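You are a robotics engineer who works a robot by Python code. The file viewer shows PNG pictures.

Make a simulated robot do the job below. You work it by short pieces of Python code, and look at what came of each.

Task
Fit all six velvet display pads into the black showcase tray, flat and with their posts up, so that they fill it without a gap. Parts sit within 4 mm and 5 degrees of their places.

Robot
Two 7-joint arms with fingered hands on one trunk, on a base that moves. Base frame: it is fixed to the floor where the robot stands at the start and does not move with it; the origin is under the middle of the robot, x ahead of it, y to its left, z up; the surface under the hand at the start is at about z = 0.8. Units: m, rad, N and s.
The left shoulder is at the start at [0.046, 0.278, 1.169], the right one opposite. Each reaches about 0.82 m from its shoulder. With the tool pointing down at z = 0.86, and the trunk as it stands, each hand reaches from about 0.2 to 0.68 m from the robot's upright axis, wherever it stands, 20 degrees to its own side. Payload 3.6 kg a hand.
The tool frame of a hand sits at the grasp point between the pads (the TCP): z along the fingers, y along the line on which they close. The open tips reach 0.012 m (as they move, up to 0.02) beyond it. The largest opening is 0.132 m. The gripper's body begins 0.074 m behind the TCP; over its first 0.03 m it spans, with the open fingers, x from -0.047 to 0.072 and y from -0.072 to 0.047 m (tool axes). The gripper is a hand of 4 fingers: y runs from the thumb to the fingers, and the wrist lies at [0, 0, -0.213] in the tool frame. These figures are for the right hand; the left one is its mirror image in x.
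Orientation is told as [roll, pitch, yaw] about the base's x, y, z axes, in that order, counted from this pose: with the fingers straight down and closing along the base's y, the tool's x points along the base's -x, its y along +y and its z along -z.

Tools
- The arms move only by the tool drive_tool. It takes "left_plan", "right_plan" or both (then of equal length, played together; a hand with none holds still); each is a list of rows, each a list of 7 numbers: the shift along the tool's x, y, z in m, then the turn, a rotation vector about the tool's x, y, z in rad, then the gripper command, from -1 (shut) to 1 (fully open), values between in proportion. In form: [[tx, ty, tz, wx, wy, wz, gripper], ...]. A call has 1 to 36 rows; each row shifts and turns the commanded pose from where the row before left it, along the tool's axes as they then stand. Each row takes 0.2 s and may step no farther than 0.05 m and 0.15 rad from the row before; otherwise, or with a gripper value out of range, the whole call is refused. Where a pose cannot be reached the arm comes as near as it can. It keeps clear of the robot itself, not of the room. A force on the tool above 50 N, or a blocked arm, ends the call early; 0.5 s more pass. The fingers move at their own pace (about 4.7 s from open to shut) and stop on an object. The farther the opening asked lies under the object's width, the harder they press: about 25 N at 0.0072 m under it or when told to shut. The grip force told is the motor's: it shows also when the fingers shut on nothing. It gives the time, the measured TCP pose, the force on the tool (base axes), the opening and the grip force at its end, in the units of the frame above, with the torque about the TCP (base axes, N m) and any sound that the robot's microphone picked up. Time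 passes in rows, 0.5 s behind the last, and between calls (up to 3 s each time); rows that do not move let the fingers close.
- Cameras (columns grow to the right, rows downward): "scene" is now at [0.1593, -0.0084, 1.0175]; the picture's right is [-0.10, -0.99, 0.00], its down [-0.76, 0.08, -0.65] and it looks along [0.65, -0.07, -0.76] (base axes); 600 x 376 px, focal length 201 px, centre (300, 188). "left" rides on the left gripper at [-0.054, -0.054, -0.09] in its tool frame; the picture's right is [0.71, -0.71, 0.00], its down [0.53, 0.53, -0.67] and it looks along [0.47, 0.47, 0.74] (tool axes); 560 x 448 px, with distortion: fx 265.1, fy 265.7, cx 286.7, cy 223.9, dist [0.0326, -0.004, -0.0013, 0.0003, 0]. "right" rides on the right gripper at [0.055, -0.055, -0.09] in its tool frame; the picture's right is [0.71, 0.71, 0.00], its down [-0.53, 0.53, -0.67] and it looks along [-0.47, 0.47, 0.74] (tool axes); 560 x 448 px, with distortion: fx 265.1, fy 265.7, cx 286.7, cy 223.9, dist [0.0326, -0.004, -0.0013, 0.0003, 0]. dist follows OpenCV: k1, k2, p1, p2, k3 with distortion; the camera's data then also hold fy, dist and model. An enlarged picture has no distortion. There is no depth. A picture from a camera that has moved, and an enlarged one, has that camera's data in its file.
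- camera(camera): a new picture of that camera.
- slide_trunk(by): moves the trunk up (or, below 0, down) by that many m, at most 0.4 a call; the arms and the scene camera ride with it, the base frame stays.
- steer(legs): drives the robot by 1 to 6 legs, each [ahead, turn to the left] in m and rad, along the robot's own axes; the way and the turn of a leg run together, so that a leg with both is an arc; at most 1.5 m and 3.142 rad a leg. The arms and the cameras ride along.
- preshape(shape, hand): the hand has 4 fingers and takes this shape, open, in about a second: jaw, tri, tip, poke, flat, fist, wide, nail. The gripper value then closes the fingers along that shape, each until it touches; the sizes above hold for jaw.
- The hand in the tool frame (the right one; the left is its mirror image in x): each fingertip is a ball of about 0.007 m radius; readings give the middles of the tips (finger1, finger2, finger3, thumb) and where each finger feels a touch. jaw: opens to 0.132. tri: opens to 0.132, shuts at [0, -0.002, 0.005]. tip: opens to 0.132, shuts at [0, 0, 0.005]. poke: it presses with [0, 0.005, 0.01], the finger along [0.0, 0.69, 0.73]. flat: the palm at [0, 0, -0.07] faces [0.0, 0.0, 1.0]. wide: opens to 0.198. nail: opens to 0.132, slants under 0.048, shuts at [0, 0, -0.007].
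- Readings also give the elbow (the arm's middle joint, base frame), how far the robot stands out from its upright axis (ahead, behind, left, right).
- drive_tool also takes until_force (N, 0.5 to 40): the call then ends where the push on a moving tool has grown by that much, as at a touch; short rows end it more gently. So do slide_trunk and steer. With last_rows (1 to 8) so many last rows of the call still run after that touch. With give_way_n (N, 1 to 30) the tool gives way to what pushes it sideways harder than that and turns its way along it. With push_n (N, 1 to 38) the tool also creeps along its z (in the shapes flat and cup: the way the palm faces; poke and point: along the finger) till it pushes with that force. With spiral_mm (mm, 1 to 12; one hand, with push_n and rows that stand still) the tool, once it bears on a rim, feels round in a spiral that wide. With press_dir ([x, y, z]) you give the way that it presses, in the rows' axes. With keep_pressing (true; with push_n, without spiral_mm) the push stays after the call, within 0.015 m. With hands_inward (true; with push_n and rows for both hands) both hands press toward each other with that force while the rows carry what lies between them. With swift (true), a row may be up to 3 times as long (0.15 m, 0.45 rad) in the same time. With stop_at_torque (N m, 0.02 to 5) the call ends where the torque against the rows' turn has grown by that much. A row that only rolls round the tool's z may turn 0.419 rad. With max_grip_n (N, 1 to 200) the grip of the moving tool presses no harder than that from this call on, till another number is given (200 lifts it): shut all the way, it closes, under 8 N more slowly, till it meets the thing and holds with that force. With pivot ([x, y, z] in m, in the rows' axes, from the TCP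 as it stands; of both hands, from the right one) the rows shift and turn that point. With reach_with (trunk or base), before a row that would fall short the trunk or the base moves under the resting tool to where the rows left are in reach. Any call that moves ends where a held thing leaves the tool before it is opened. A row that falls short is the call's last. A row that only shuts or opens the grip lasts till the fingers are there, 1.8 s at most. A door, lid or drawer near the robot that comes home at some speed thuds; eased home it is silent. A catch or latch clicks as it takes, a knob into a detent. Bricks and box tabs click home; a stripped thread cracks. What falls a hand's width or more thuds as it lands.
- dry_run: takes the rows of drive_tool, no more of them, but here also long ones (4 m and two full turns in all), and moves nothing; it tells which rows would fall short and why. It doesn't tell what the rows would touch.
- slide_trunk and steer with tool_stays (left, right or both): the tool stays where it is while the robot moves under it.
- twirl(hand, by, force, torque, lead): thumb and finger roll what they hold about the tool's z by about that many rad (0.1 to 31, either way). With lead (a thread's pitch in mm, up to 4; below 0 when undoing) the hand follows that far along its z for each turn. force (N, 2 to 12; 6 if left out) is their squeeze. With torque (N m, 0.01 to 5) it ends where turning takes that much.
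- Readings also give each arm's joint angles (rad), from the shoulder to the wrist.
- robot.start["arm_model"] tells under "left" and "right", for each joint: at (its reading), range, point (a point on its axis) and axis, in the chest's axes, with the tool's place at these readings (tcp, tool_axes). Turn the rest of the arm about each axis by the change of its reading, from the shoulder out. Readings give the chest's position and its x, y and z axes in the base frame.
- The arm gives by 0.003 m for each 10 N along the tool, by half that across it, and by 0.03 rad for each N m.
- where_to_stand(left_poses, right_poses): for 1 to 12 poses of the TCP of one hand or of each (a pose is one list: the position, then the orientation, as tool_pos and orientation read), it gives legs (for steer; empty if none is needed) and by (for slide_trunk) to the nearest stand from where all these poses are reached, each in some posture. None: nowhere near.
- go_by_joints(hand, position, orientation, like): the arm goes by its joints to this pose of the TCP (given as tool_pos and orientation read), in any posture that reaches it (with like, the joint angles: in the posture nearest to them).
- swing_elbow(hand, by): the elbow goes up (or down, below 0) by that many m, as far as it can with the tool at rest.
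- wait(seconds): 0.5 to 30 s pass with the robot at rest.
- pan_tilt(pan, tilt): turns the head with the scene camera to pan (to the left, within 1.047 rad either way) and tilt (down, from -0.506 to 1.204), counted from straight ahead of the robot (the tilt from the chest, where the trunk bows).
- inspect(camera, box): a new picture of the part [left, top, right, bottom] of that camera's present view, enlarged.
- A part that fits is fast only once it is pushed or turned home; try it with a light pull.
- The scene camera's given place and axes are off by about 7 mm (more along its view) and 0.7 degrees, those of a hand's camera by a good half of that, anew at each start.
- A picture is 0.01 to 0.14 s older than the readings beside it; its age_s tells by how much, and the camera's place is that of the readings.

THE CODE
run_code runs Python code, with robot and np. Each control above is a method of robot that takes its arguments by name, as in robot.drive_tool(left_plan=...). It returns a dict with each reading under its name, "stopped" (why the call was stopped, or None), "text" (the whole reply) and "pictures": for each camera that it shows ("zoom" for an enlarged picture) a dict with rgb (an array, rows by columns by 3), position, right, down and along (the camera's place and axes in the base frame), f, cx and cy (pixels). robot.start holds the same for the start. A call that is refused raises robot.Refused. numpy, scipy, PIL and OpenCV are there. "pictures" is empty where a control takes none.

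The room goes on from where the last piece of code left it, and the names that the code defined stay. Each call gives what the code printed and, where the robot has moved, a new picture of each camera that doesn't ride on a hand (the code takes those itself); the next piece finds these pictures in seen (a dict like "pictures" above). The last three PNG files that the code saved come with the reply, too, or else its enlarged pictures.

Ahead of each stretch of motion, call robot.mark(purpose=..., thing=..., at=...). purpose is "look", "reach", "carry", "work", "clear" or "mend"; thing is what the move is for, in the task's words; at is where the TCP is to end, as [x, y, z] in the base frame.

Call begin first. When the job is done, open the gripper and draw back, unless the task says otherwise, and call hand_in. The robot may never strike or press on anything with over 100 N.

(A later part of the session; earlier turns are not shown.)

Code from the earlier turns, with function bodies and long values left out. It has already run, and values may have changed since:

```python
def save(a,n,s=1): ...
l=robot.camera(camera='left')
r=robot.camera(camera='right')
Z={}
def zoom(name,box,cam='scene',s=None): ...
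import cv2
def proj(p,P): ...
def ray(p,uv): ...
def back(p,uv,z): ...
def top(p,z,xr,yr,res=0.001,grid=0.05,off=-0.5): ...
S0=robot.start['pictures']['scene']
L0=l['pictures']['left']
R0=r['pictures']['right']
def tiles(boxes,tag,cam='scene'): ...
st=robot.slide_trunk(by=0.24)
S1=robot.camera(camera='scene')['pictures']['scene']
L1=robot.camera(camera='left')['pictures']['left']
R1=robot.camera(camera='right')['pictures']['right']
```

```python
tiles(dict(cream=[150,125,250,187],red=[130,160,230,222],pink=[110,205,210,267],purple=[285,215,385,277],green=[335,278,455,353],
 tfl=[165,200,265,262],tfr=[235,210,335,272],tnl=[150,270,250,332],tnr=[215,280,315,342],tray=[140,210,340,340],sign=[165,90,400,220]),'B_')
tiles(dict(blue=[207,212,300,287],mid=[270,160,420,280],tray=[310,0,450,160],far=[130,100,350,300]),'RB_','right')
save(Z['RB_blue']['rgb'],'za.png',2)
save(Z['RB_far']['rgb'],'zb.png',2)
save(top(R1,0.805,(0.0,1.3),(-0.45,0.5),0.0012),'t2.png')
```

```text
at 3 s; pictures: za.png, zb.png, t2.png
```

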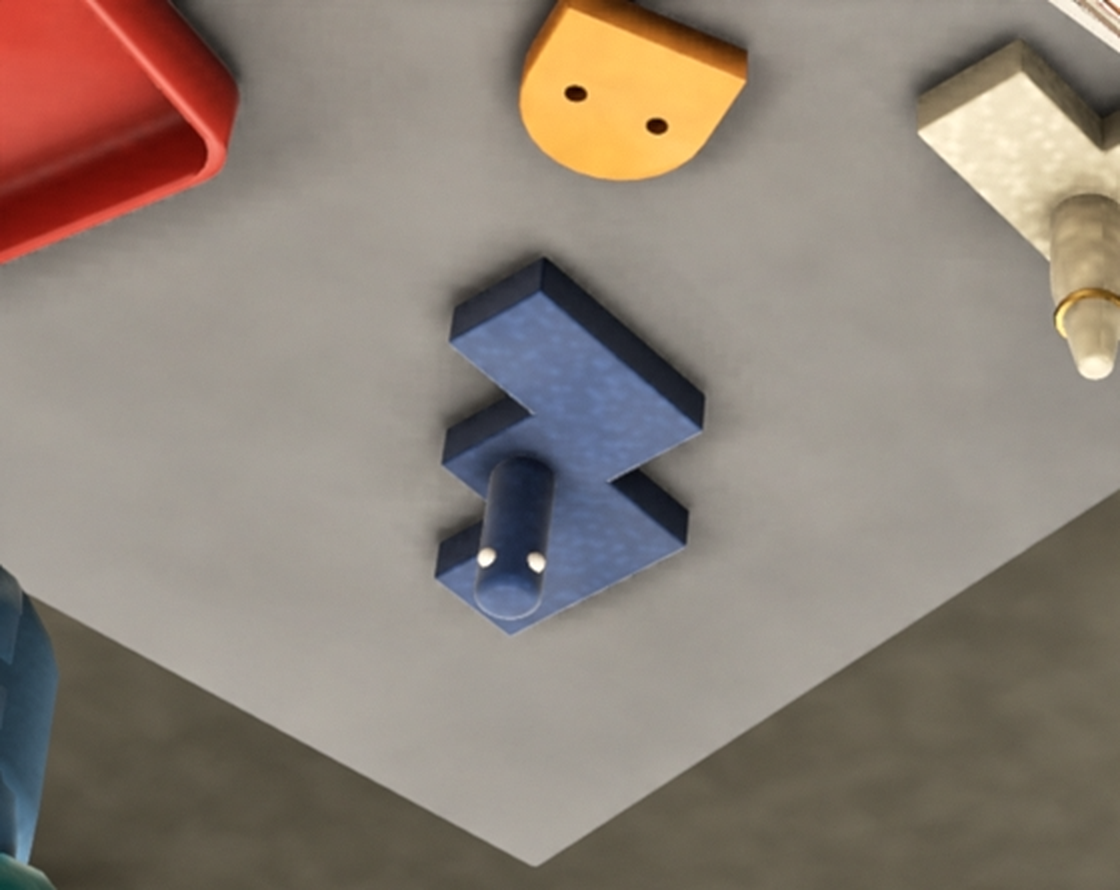

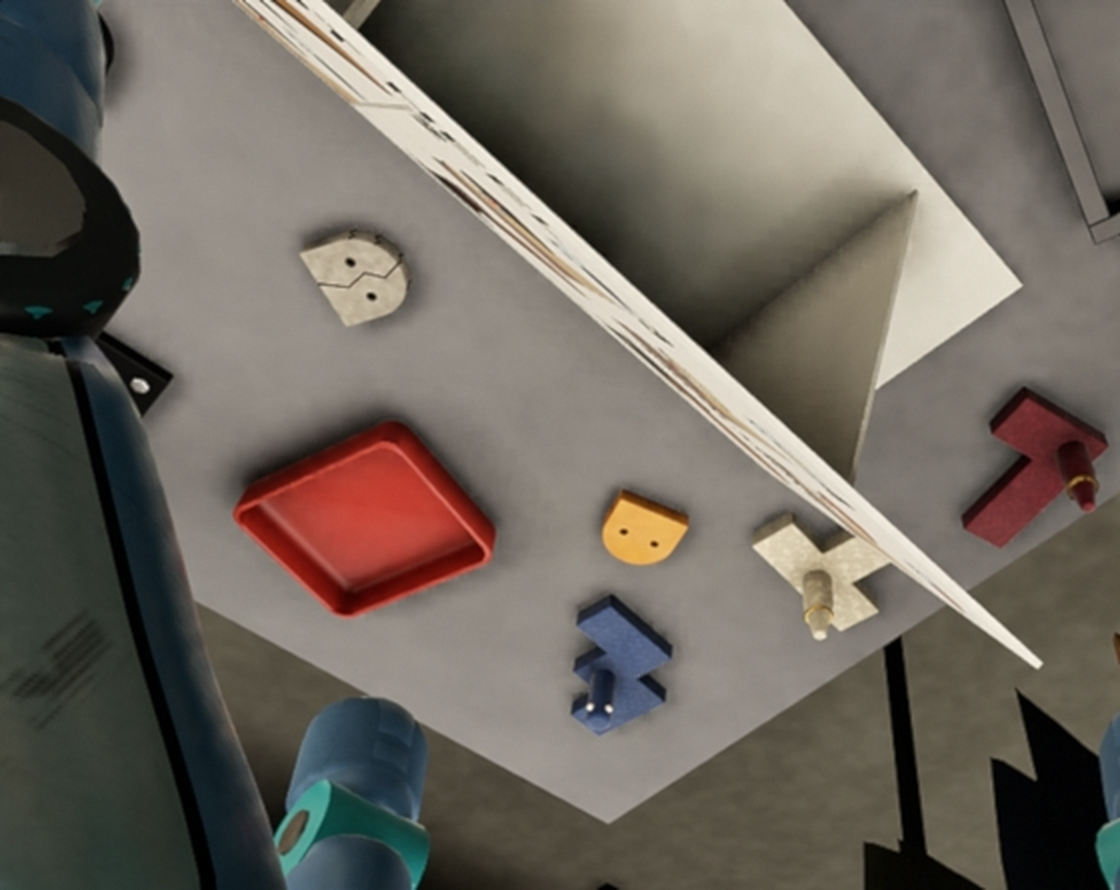

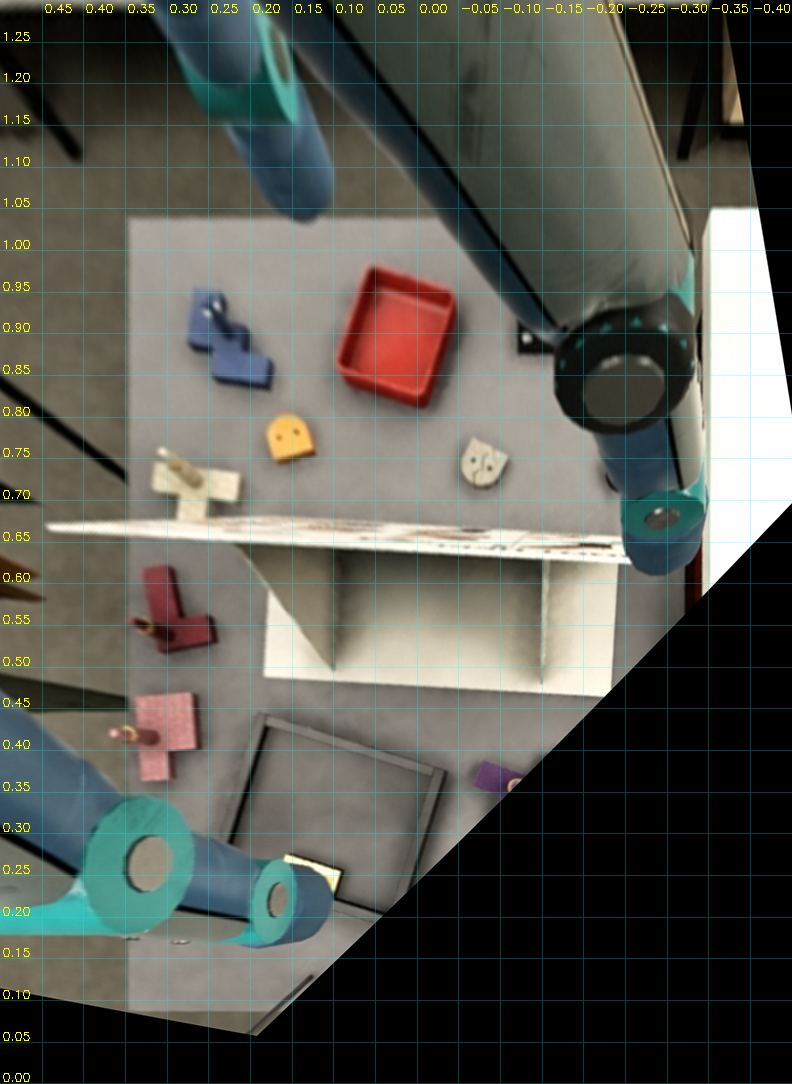

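```python
def mosaic(names,fn,cols=2,s=1):
    ims=[np.asarray(Z[n]['rgb'] if isinstance(n,str) else n).astype(np.uint8) for n in names]
    h=max(i.shape[0] for i in ims);w=max(i.shape[1] for i in ims)
    rows=-(-len(ims)//cols);M=np.zeros((rows*h,cols*w,3),np.uint8)
    for k,i in enumerate(ims): M[k//cols*h:k//cols*h+i.shape[0],k%cols*w:k%cols*w+i.shape[1]]=i
    save(M,fn,s)
mosaic(['B_cream','B_red','B_pink','B_purple','B_green','B_tray'],'za.png')
mosaic(['A_cream','A_red','A_pink','A_purple','A_green','A_plate'],'zb.png')
mosaic(['A_tfl','A_tfr','A_tnl','A_tnr'],'zc.png')
```

```text
at 3 s; pictures: za.png, zb.png, zc.png
```

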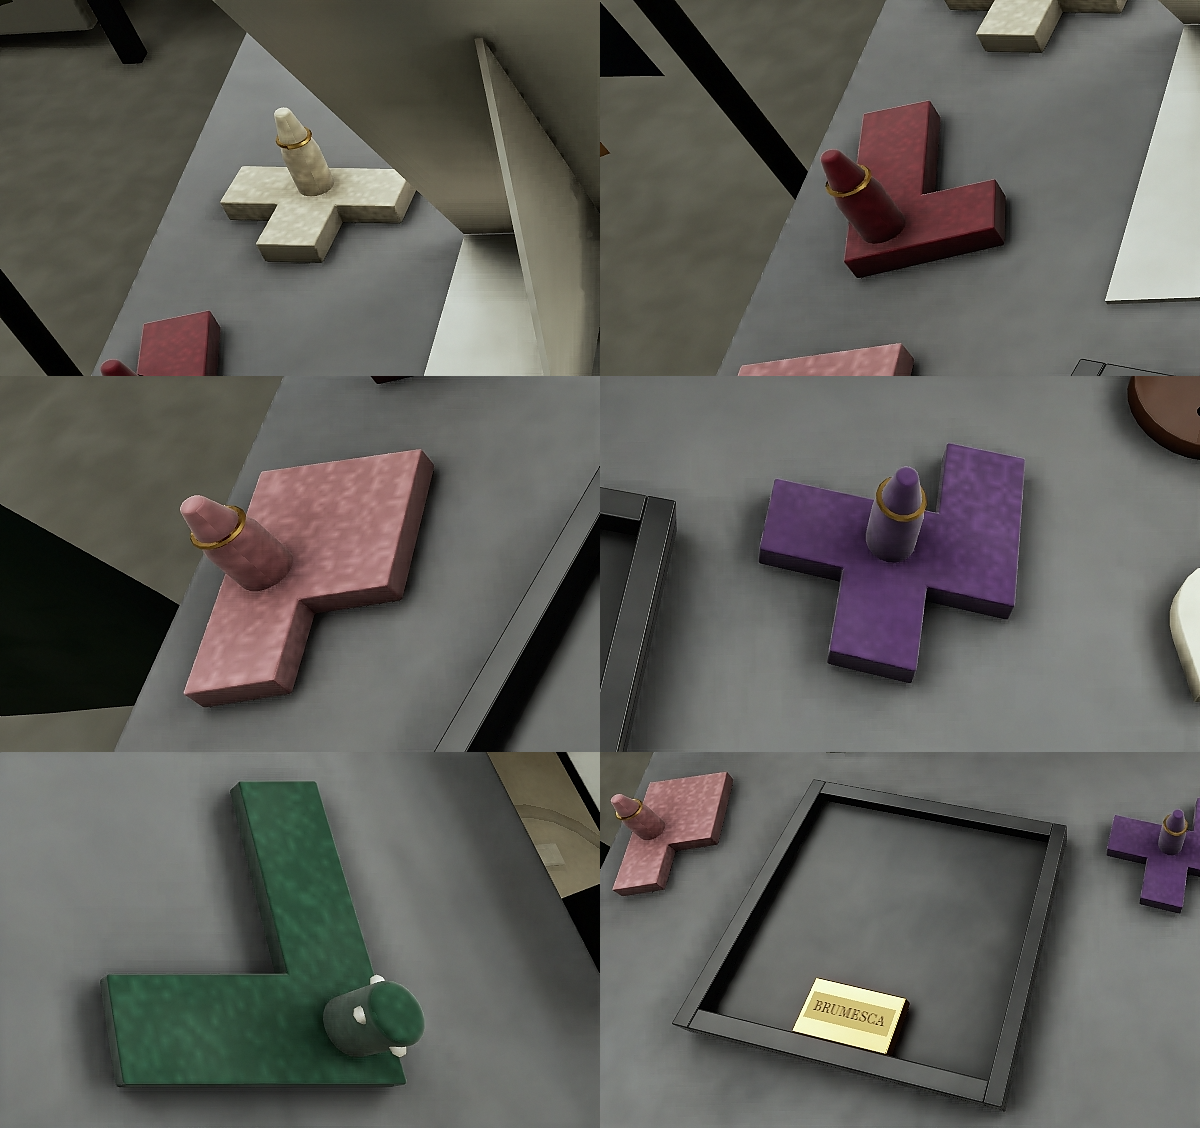

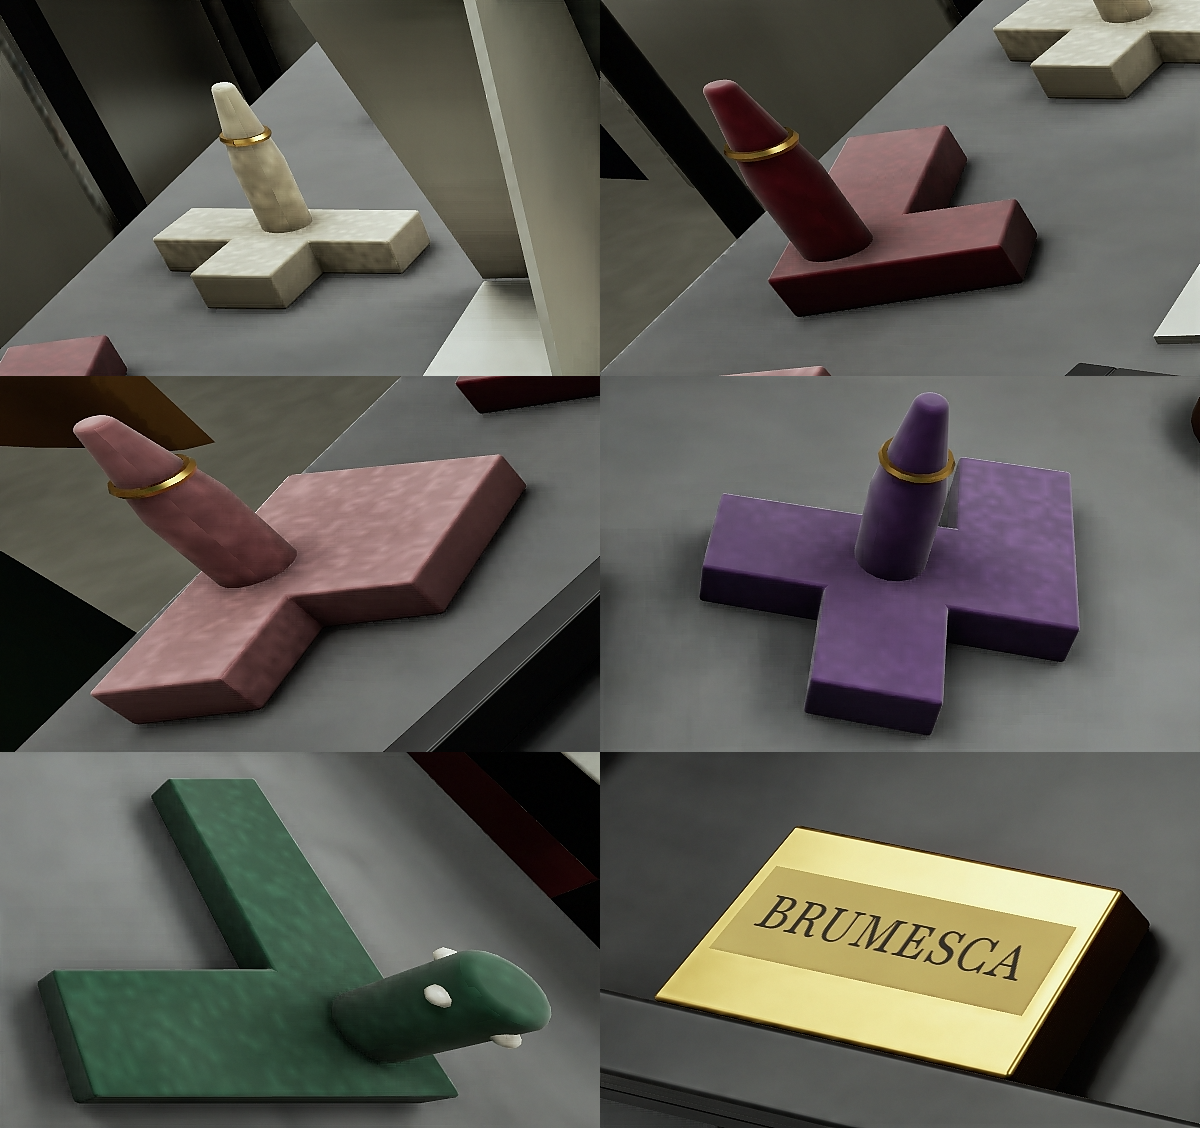

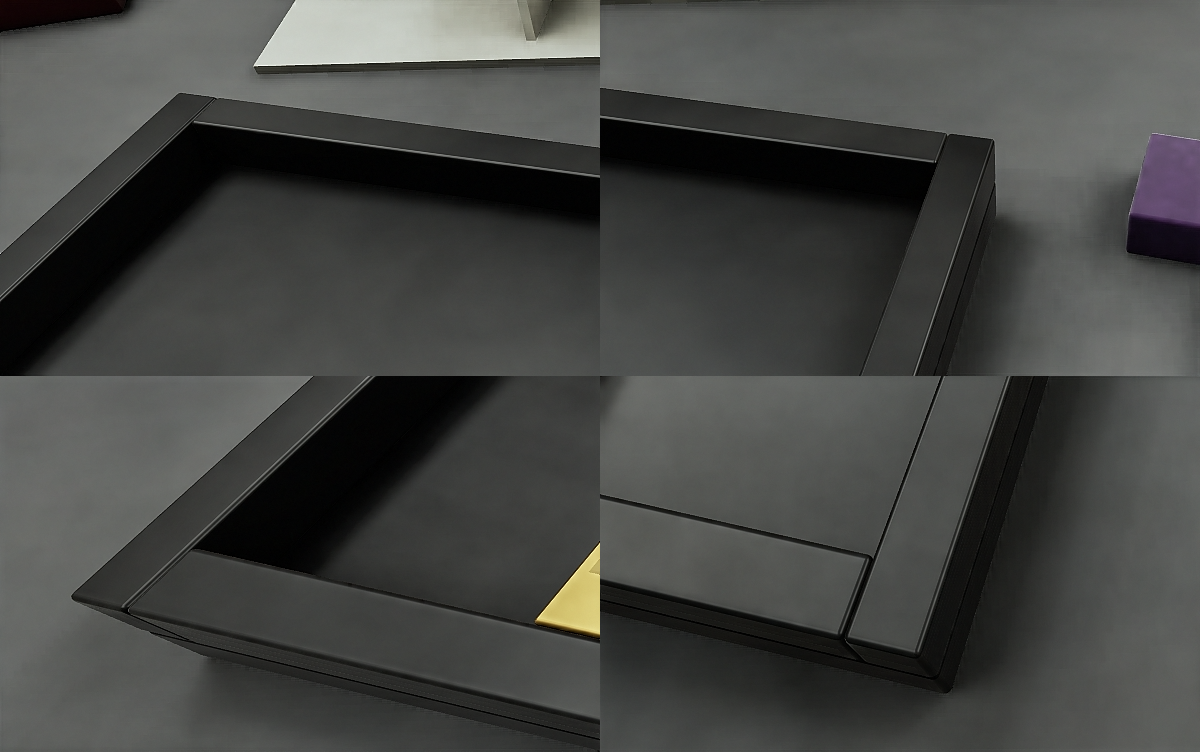

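```python
from scipy.optimize import least_squares
from scipy.spatial.transform import Rotation as Rot
# cells in own frame (x ahead, y left), post at (0,0)
CELLS=dict(cream=[(0,0),(0,1),(0,-1),(-1,0)],red=[(0,0),(1,0),(2,0),(0,-1)],pink=[(0,0),(1,0),(1,-1),(0,-1),(-1,0)],
 purple=[(0,0),(0,1),(-1,0),(0,-1),(1,-1)],green=[(0,0),(1,0),(2,0),(0,1),(0,2)])
def tri(obs):
    A=np.zeros((3,3));b=np.zeros(3)
    for p,uv in obs:
        d=ray(p,uv)[0];d/=np.linalg.norm(d);M=np.eye(3)-np.outer(d,d);A+=M;b+=M@p['position']
    return np.linalg.solve(A,b)
def m(pts): return [None if q is None else (q[0]%600,q[1]%376) for q in pts]
OB={}
OB['B_cream']=m([(243,167),None,(396,207),(336,204),(318,246),(257,243),(279,204),(221,202),(283,113)])
OB['A_cream']=m([(190,209),(418,210),(388,241),(305,241),(275,277),(190,275),(231,240),(153,239),(223,86)])
OB['B_red']=m([(864,113),(930,101),(923,195),(997,181),(995,228),(845,260),(832,155)])
OB['A_red']=m([(848,139),(946,125),(905,214),(1017,199),(1001,246),(769,279),(720,86)])
OB['B_pink']=m([(262,472),(421,450),(389,586),(299,600),(274,680),(184,693),(193,505)])
OB['A_pink']=m([(288,476),(499,455),(413,583),(291,598),(222,679),(91,692),(92,424)])
OB['B_purple']=m([(776,479),(760,548),(842,566),(828,652),(915,670),(926,587),(1013,605),(1025,459),(948,444),(938,512),(906,475)])
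OB['A_purple']=m([(722,493),(701,566),(823,586),(810,682),(943,703),(946,606),(1078,628),(1070,473),(960,458),(957,528),(930,401)])
OB['B_green']=m([(239,782),(316,782),(405,1083),(123,1084),(108,975),(288,974),(396,1012)])
OB['A_green']=m([(169,779),(254,779),(457,1096),(94,1096),(54,970),(273,969),(503,990)])
np.set_printoptions(precision=4,suppress=True,linewidth=150)
for n in CELLS:
    print(n);print(np.array([tri([(Z['A_'+n],a),(Z['B_'+n],b)]) for a,b in zip(OB['A_'+n],OB['B_'+n]) if b]))
TB=m([(815,780),(1066,826),(1003,1103),(673,1024),(820,793),(1049,836),(990,1078),(696,1010),(817,978),(906,998),(887,1053),(793,1031)])
TA=list(zip(['A_tfl','A_tfr','A_tnr','A_tnl']*2+['A_plate']*4,m([(180,94),(994,139),(920,657),(72,598),(194,123),(936,163),(872,558),(193,548),(797,827),(1120,891),(1009,1076),(656,998)])))
T=np.array([tri([(Z[n],a),(Z['B_tray'],b)]) for (n,a),b in zip(TA,TB)]);print(T)
for k in (0,4,8): print([np.linalg.norm(T[k+i]-T[k+(i+1)%4]).round(4) for i in range(4)])
save(top(Z['RB_blue'],0.812,(0.8,1.0),(0.12,0.32),0.0003,0.02),'za.png')
```

```text
cream
[[0.749  0.3183 0.8039]
 [0.7016 0.2222 0.8059]
 [0.7094 0.2577 0.8043]
 [0.6751 0.2597 0.8045]
 [0.6811 0.294  0.8042]
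 [0.7129 0.2891 0.8044]
 [0.7189 0.3227 0.8038]
 [0.7267 0.2705 0.8558]]
red
[[0.6252 0.3378 0.8039]
 [0.6292 0.3047 0.8054]
 [0.5632 0.2905 0.8065]
 [0.5681 0.2563 0.8072]
 [0.5385 0.2505 0.8069]
 [0.5267 0.3158 0.8065]
 [0.5456 0.3033 0.8574]]
pink
[[0.4719 0.3422 0.8069]
 [0.4758 0.2763 0.8076]
 [0.4104 0.2703 0.8083]
 [0.4089 0.3054 0.8067]
 [0.3751 0.3026 0.8079]
 [0.3733 0.3347 0.8082]
 [0.424  0.3225 0.8587]]
purple
[[ 0.3951 -0.0675  0.811 ]
 [ 0.3656 -0.0566  0.8114]
 [ 0.3551 -0.0878  0.8109]
 [ 0.3216 -0.0762  0.8125]
 [ 0.312  -0.1071  0.812 ]
 [ 0.3431 -0.118   0.8122]
 [ 0.3333 -0.1502  0.8107]
 [ 0.395  -0.1728  0.8093]
 [ 0.4051 -0.1423  0.8095]
 [ 0.3743 -0.1309  0.8102]
 [ 0.3656 -0.1086  0.8612]]
green
[[ 0.2624 -0.1924  0.81  ]
 [ 0.2593 -0.2248  0.8094]
 [ 0.1602 -0.2158  0.8079]
 [ 0.1703 -0.1156  0.8087]
 [ 0.2021 -0.1187  0.8105]
 [ 0.1958 -0.1866  0.8091]
 [ 0.1782 -0.2012  0.8524]]
[[ 0.4504  0.1892  0.8208]
 [ 0.3828 -0.025   0.8233]
 [ 0.2007  0.0304  0.8288]
 [ 0.2679  0.2474  0.8217]
 [ 0.4374  0.1822  0.8202]
 [ 0.3752 -0.0105  0.8237]
 [ 0.2142  0.0381  0.8292]
 [ 0.2758  0.2353  0.8203]
 [ 0.2863  0.1569  0.823 ]
 [ 0.2665  0.0942  0.8249]
 [ 0.2355  0.1034  0.8254]
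 [ 0.2552  0.1668  0.8228]]
[np.float64(0.2246), np.float64(0.1904), np.float64(0.2272), np.float64(0.1916)]
[np.float64(0.2025), np.float64(0.1682), np.float64(0.2068), np.float64(0.1701)]
[np.float64(0.0658), np.float64(0.0323), np.float64(0.0664), np.float64(0.0326)]
at 3 s; pictures: za.png
```

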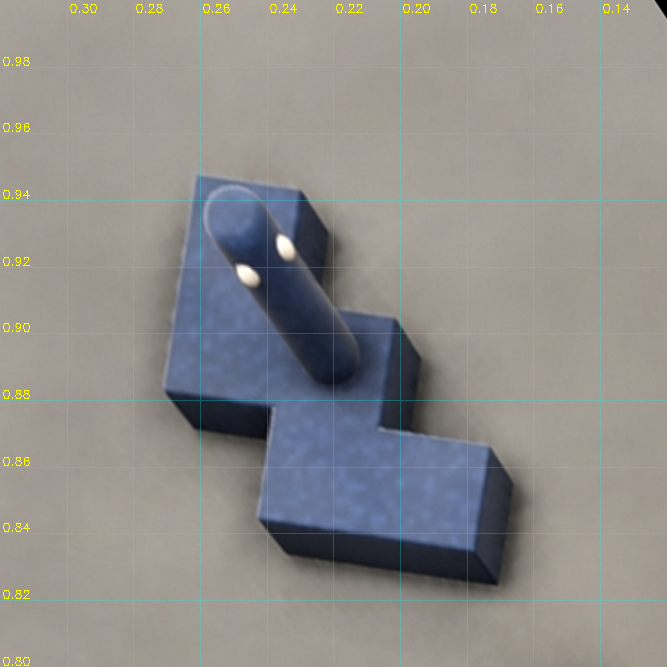

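```python
CELLS['blue']=[(0,0),(0,1),(1,1),(-1,0),(-1,-1)]
def rotc(cs,k):
    for _ in range(k%4): cs=[(-y,x) for x,y in cs]
    return cs
free={(i,j) for i in range(5) for j in range(6)}-{(0,2),(0,3)}
sols=[]
def solve(free,left,cur):
    if not left: sols.append(dict(cur));return
    c=min(free)
    for n in left:
        for k in range(4):
            cs=rotc(CELLS[n],k)
            for a in cs:
                o=(c[0]-a[0],c[1]-a[1]);s={(x+o[0],y+o[1]) for x,y in cs}
                if s<=free: solve(free-s,[q for q in left if q!=n],cur+[(n,(o,k))])
solve(free,list(CELLS),[])
for s in sols:
    print(s);G=[['##']*6 for _ in range(5)]
    for n,(o,k) in s.items():
        for x,y in rotc(CELLS[n],k): G[4-(x+o[0])][5-(y+o[1])]=n[:2].upper() if (x,y)==(0,0) else n[:2]
    print('\n'.join(' '.join(r) for r in G))
print(robot.where_to_stand(left_poses=[[0.892,0.221,0.835,0,0,0]])['text'])
print(robot.where_to_stand(right_poses=[[0.892,0.221,0.835,0,0,0]])['text'])
print(robot.where_to_stand(left_poses=[[0.72,0.27,0.835,0,0,0]])['text'])
# sign corners
for a,b in [((438/2.5,286/2.5),(522/1.5,375/1.5)),((537/2.5,524/2.5),(515/1.5,246/1.5))]:
    print(tri([(S1,a),(R1,b)]))
save(top(S1,0.0,(-0.2,3.2),(-1.8,2.2),0.004,0.25),'za.png')
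save(top(L1,0.0,(-1.2,2.2),(-1.0,2.2),0.004,0.25),'zb.png')
save(top(R1,0.0,(-0.2,3.2),(-1.0,2.6),0.004,0.25),'zc.png')
```

```text
{'purple': ((1, 1), 3), 'blue': ((1, 4), 1), 'red': ((3, 0), 2), 'cream': ((2, 5), 1), 'green': ((4, 2), 2), 'pink': ((4, 4), 3)}
pi PI pi GR gr gr
cr pi pi gr re RE
CR cr bl gr pu re
cr BL bl pu PU re
bl bl ## ## pu pu
legs: [[1.2, 0.0]]
by: -0.1
legs: [[1.2, 0.0], [0.0, -1.047]]
by: -0.1
legs: [[0.0, -1.047]]
by: -0.3
[0.5319 0.188  1.0608]
[0.4902 0.1865 0.8041]
at 3 s; pictures: scene, za.png, zb.png, zc.png
```

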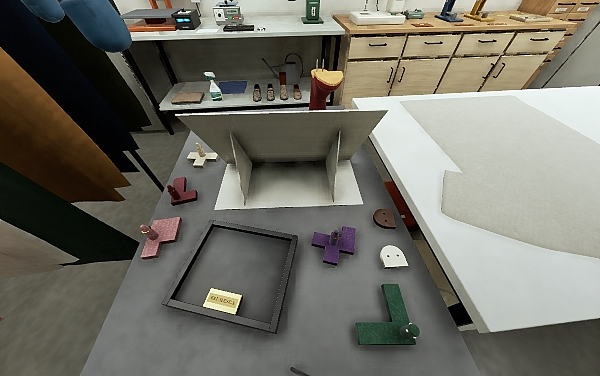

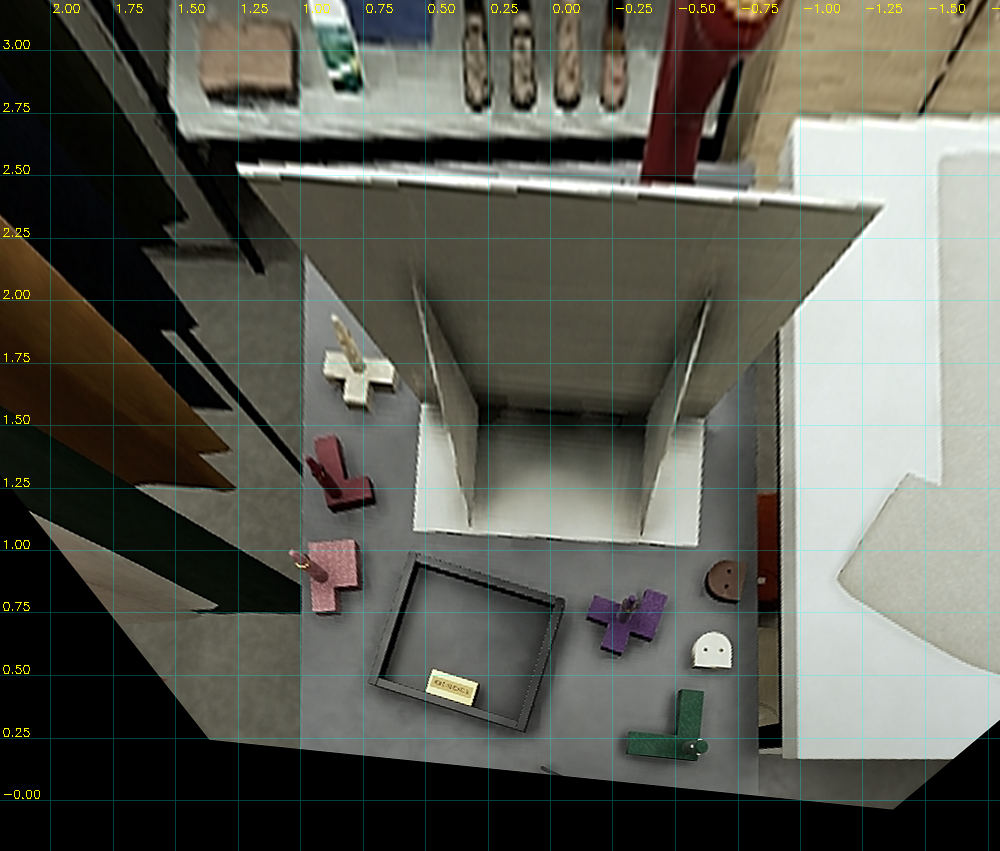

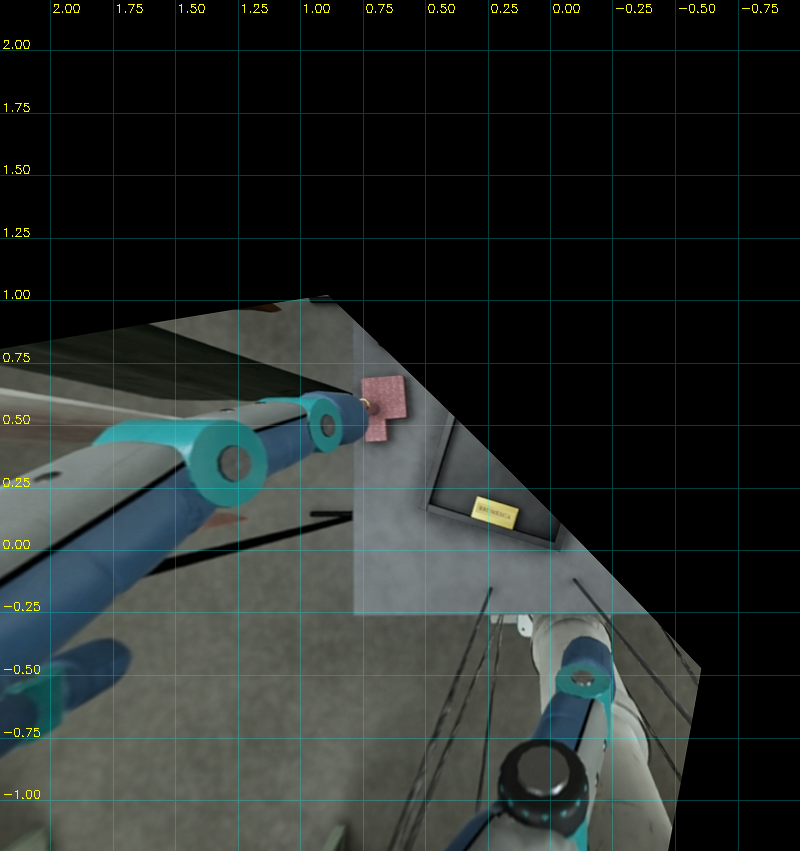

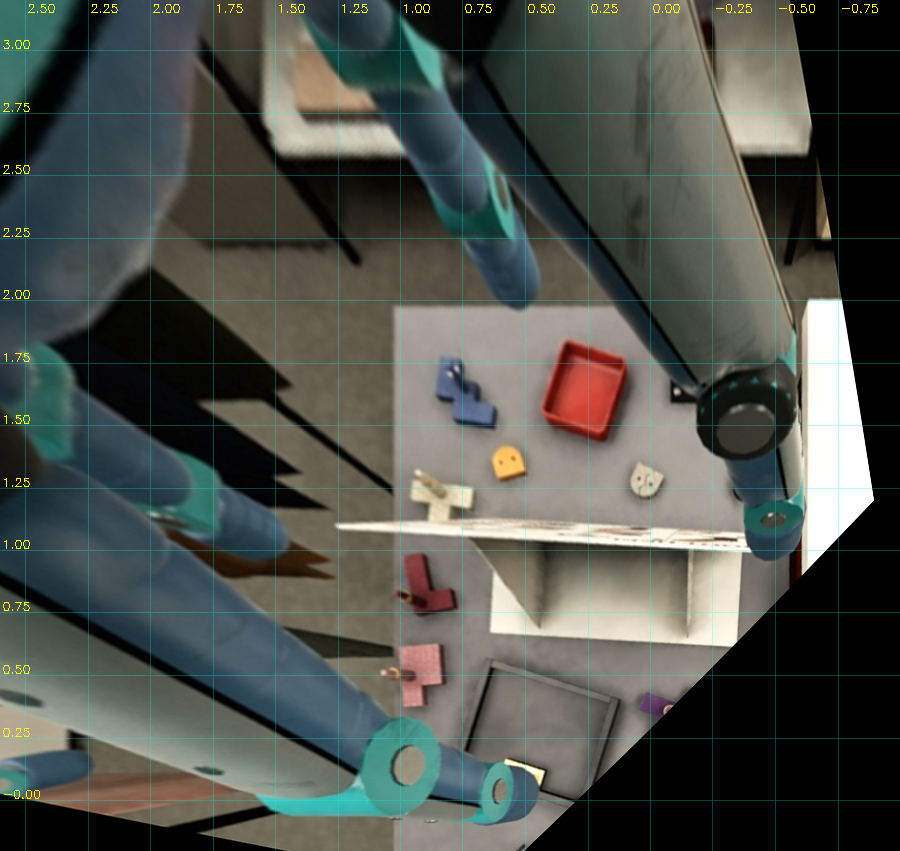

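```python
SOL=sols[0]
zoom('za',[310,20,470,148],'left');zoom('zb',[0,60,300,400],'left');zoom('zc',[150,240,450,380],'right')
import time
for x in (0.6,0.65,0.7,0.75,0.8,0.85):
    t=time.time();w=robot.where_to_stand(left_poses=[[x,0.25,0.835,0,0,0]]);print(x,w['text'].replace('\n',' '),round(time.time()-t,1))
for pit in (-0.2,-0.35,-0.5,-0.65,-0.8,-1.0,-1.3):
    w=robot.where_to_stand(left_poses=[[0.892,0.221,0.835,0,pit,0]]);print(pit,w['text'].replace('\n',' '))
print(w.keys())
```

```text
0.6 legs: [[0.0, -1.571], [-0.075, 0.0], [0.0, 1.047]] by: -0.2 0.6
0.65 legs: [[0.0, -1.571], [-0.075, 0.0], [0.0, 1.047]] by: -0.3 0.6
0.7 legs: [[0.0, -1.047]] by: -0.3 0.6
0.75 legs: [[0.0, -1.047]] by: -0.3 0.6
0.8 legs: [[1.2, 0.0]] by: -0.2 0.6
0.85 legs: [[1.2, 0.0]] by: -0.1 0.7
-0.2 legs: [[1.2, 0.0]] by: -0.1
-0.35 legs: [[1.2, 0.0]] by: -0.2
-0.5 legs: [[0.0, -1.047]] by: -0.3
-0.65 legs: [[0.0, -1.047]] by: -0.3
-0.8 legs: [[0.0, -1.047]] by: -0.3
-1.0 legs: [[0.0, -1.047]] by: -0.3
-1.3 legs: [[0.0, -1.047]] by: -0.3
dict_keys(['stopped', 'text', 'legs', 'by', 'pictures'])
at 3 s; pictures: scene, za.png, zb.png, zc.png
```

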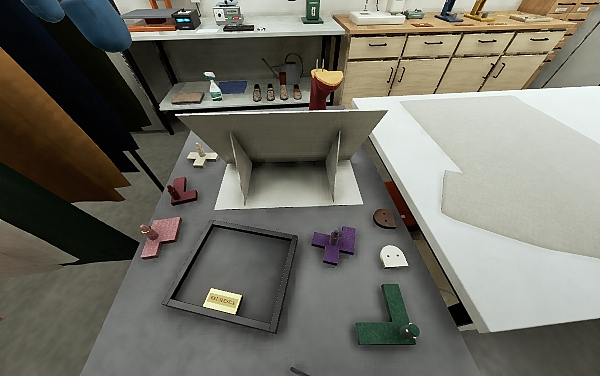

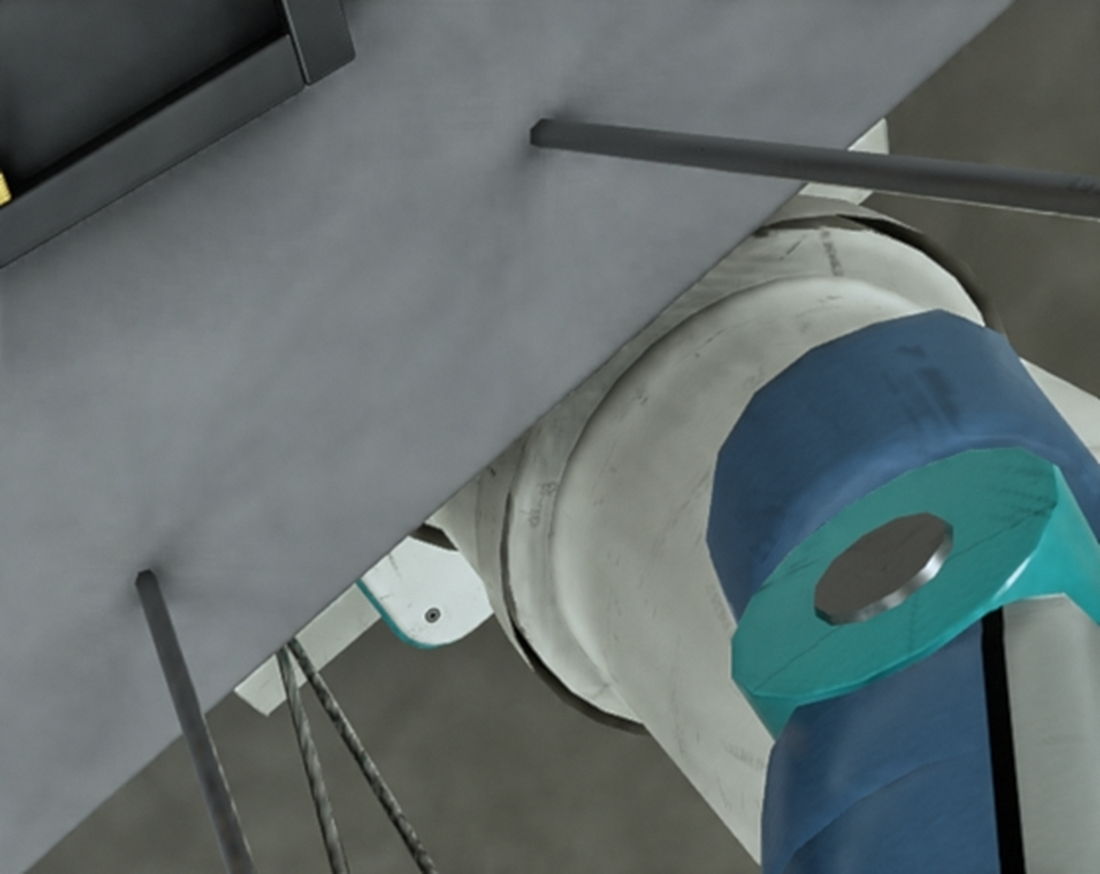

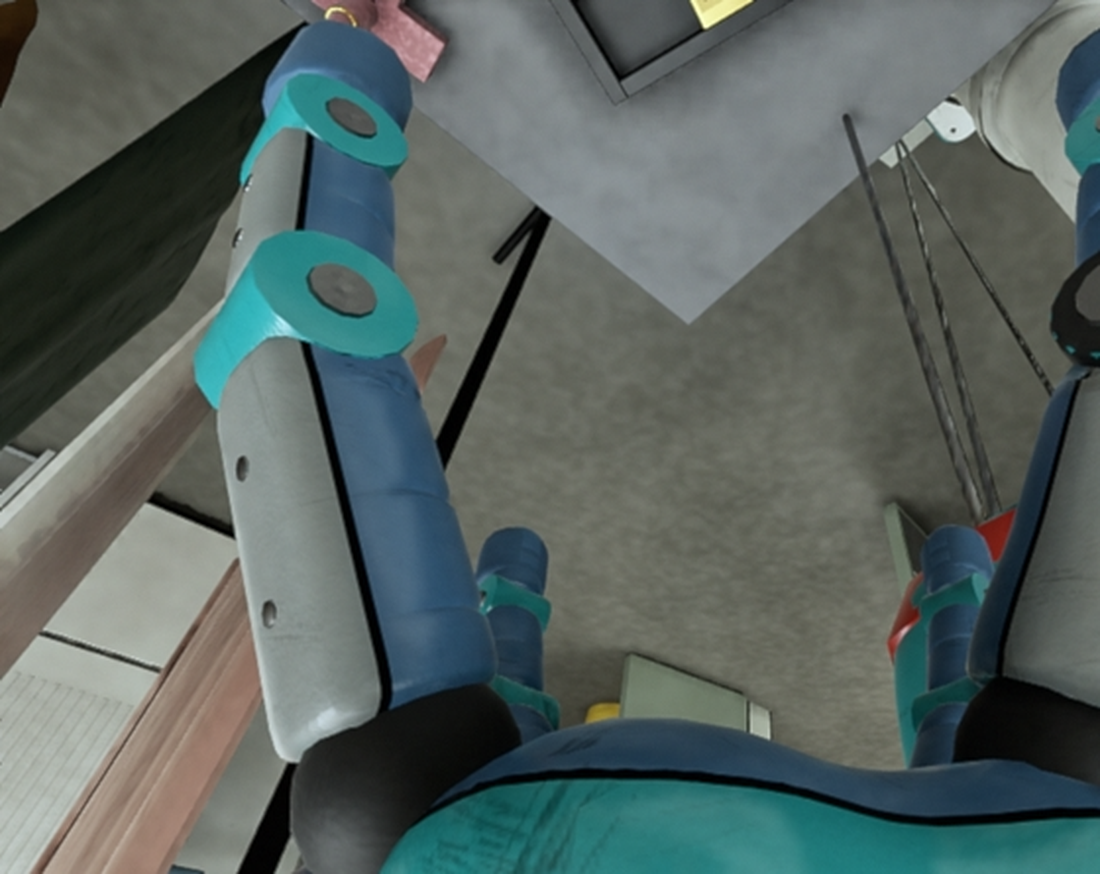

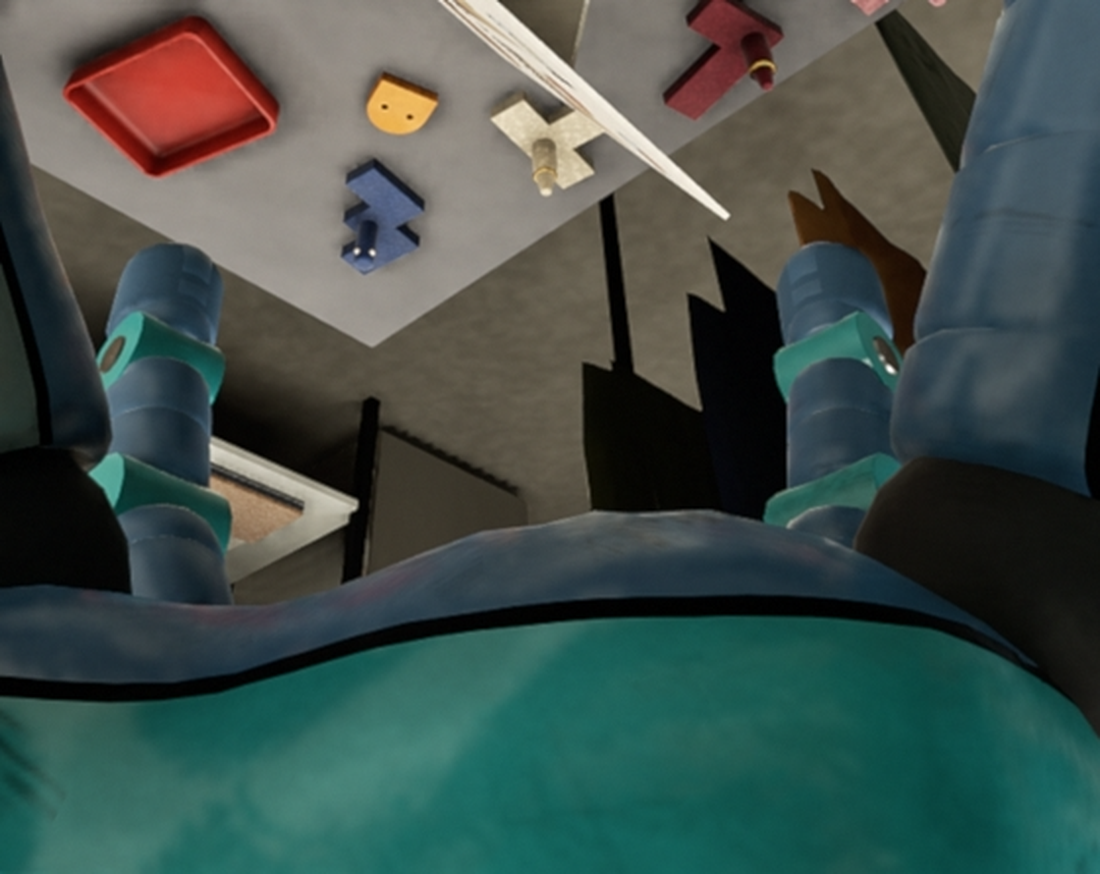

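```python
def endpose(legs,s=(0,0,0)):
    x,y,h=s
    for a,t in legs:
        if abs(t)<1e-9: x+=a*np.cos(h);y+=a*np.sin(h)
        else: r_=a/t;x+=r_*(np.sin(h+t)-np.sin(h));y-=r_*(np.cos(h+t)-np.cos(h));h+=t
    return np.array([x,y,h])
for x,y in [(0.78,0.0),(0.8,0.0),(0.82,0.0),(0.84,0),(0.78,0.2),(0.8,0.2),(0.78,0.3),(0.8,0.3),(0.78,0.4),(0.8,0.4),(0.75,0.4),(0.75,0.5),(0.7,0.55),(0.7,0.65),(0.78,0.5)]:
    w=robot.where_to_stand(left_poses=[[x,y,0.835,0,0,0]]);print(x,y,endpose(w['legs']) if w['legs'] is not None else None,w['by'])
AM=robot.start['arm_model']
def fk(h,q):
    a=AM[h];R=np.eye(3);t=np.zeros(3);pts=[]
    for i in range(7):
        p=np.array(a['point'][i]);ax=np.array(a['axis'][i]);ax=ax/np.linalg.norm(ax)
        pts.append(R@p+t)
        Ri=Rot.from_rotvec(ax*(q[i]-a['at'][i])).as_matrix()
        t=t+R@(p-Ri@p);R=R@Ri
    return R@np.array(a['tcp'])+t,R@np.array(a['tool_axes']).T,np.array(pts)
for h in ('left','right'):
    p,R,pts=fk(h,st[h+'_joint angles']);C=np.array(st['chest axes']).T;c=np.array(st['chest position'])
    print(C@p+c,st[h+'_tool_pos'],C@pts[3]+c,st[h+'_elbow']);print(C@R)
q=np.array(AM['left']['at'])
for e in (0.035,0.2,0.4,0.6,0.8,1.0):
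    q[3]=e;p,R,pts=fk('left',q);print(e,np.linalg.norm(pts[5]-pts[1]))
for j in (-0.5,0,0.5,1,1.5,2,2.5):
    q[0]=j;print(j,fk('left',q)[2][1])
```

```text
0.78 0.0 [ 0.     0.    -1.047] -0.3
0.8 0.0 [ 0.     0.    -1.047] -0.3
0.82 0.0 [ 0.     0.    -1.047] -0.3
0.84 0 [ 1.125 -0.6    0.262] -0.1
0.78 0.2 [ 0.     0.    -1.047] -0.3
0.8 0.2 [ 0.     0.    -1.047] -0.3
0.78 0.3 [ 0.     0.    -1.047] -0.3
0.8 0.3 [1.2 0.  0. ] -0.2
0.78 0.4 [1.125 0.    0.   ] -0.4
0.8 0.4 [1.125 0.    0.   ] -0.4
0.75 0.4 [1.125 0.    0.   ] -0.4
0.75 0.5 [1.1999 0.0757 0.262 ] -0.2
0.7 0.55 [1.1999 0.0757 0.524 ] -0.2
0.7 0.65 None None
0.78 0.5 [1.125 0.    0.   ] -0.4
[0.2598 0.129  1.252 ] [0.2604, 0.1295, 1.2486] [0.3272 0.4028 1.3978] [0.3255, 0.4042, 1.3986]
[[-1.     -0.0005 -0.0013]
 [-0.0005  1.     -0.0015]
 [ 0.0013 -0.0015 -1.    ]]
[ 0.4081 -0.0942  1.306 ] [0.4083, -0.0944, 1.3039] [ 0.3451 -0.3503  1.3997] [0.3473, -0.3506, 1.4001]
[[-1.     -0.0021 -0.0018]
 [-0.0021  1.     -0.0004]
 [ 0.0018 -0.0003 -1.    ]]
0.035 0.6008291776677286
0.2 0.6027279224497548
0.4 0.599542180813945
0.6 0.5903756192777551
0.8 0.5753202847874168
1.0 0.5545274223350039
-0.5 [0.0092 0.2818 0.0038]
0 [0.0189 0.2826 0.0014]
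0.5 [0.0285 0.2818 0.0038]
1 [0.0358 0.2798 0.0103]
1.5 [0.039  0.277  0.0193]
2 [0.0372 0.2741 0.0287]
2.5 [0.031  0.2719 0.0361]
at 3 s; pictures: scene
```

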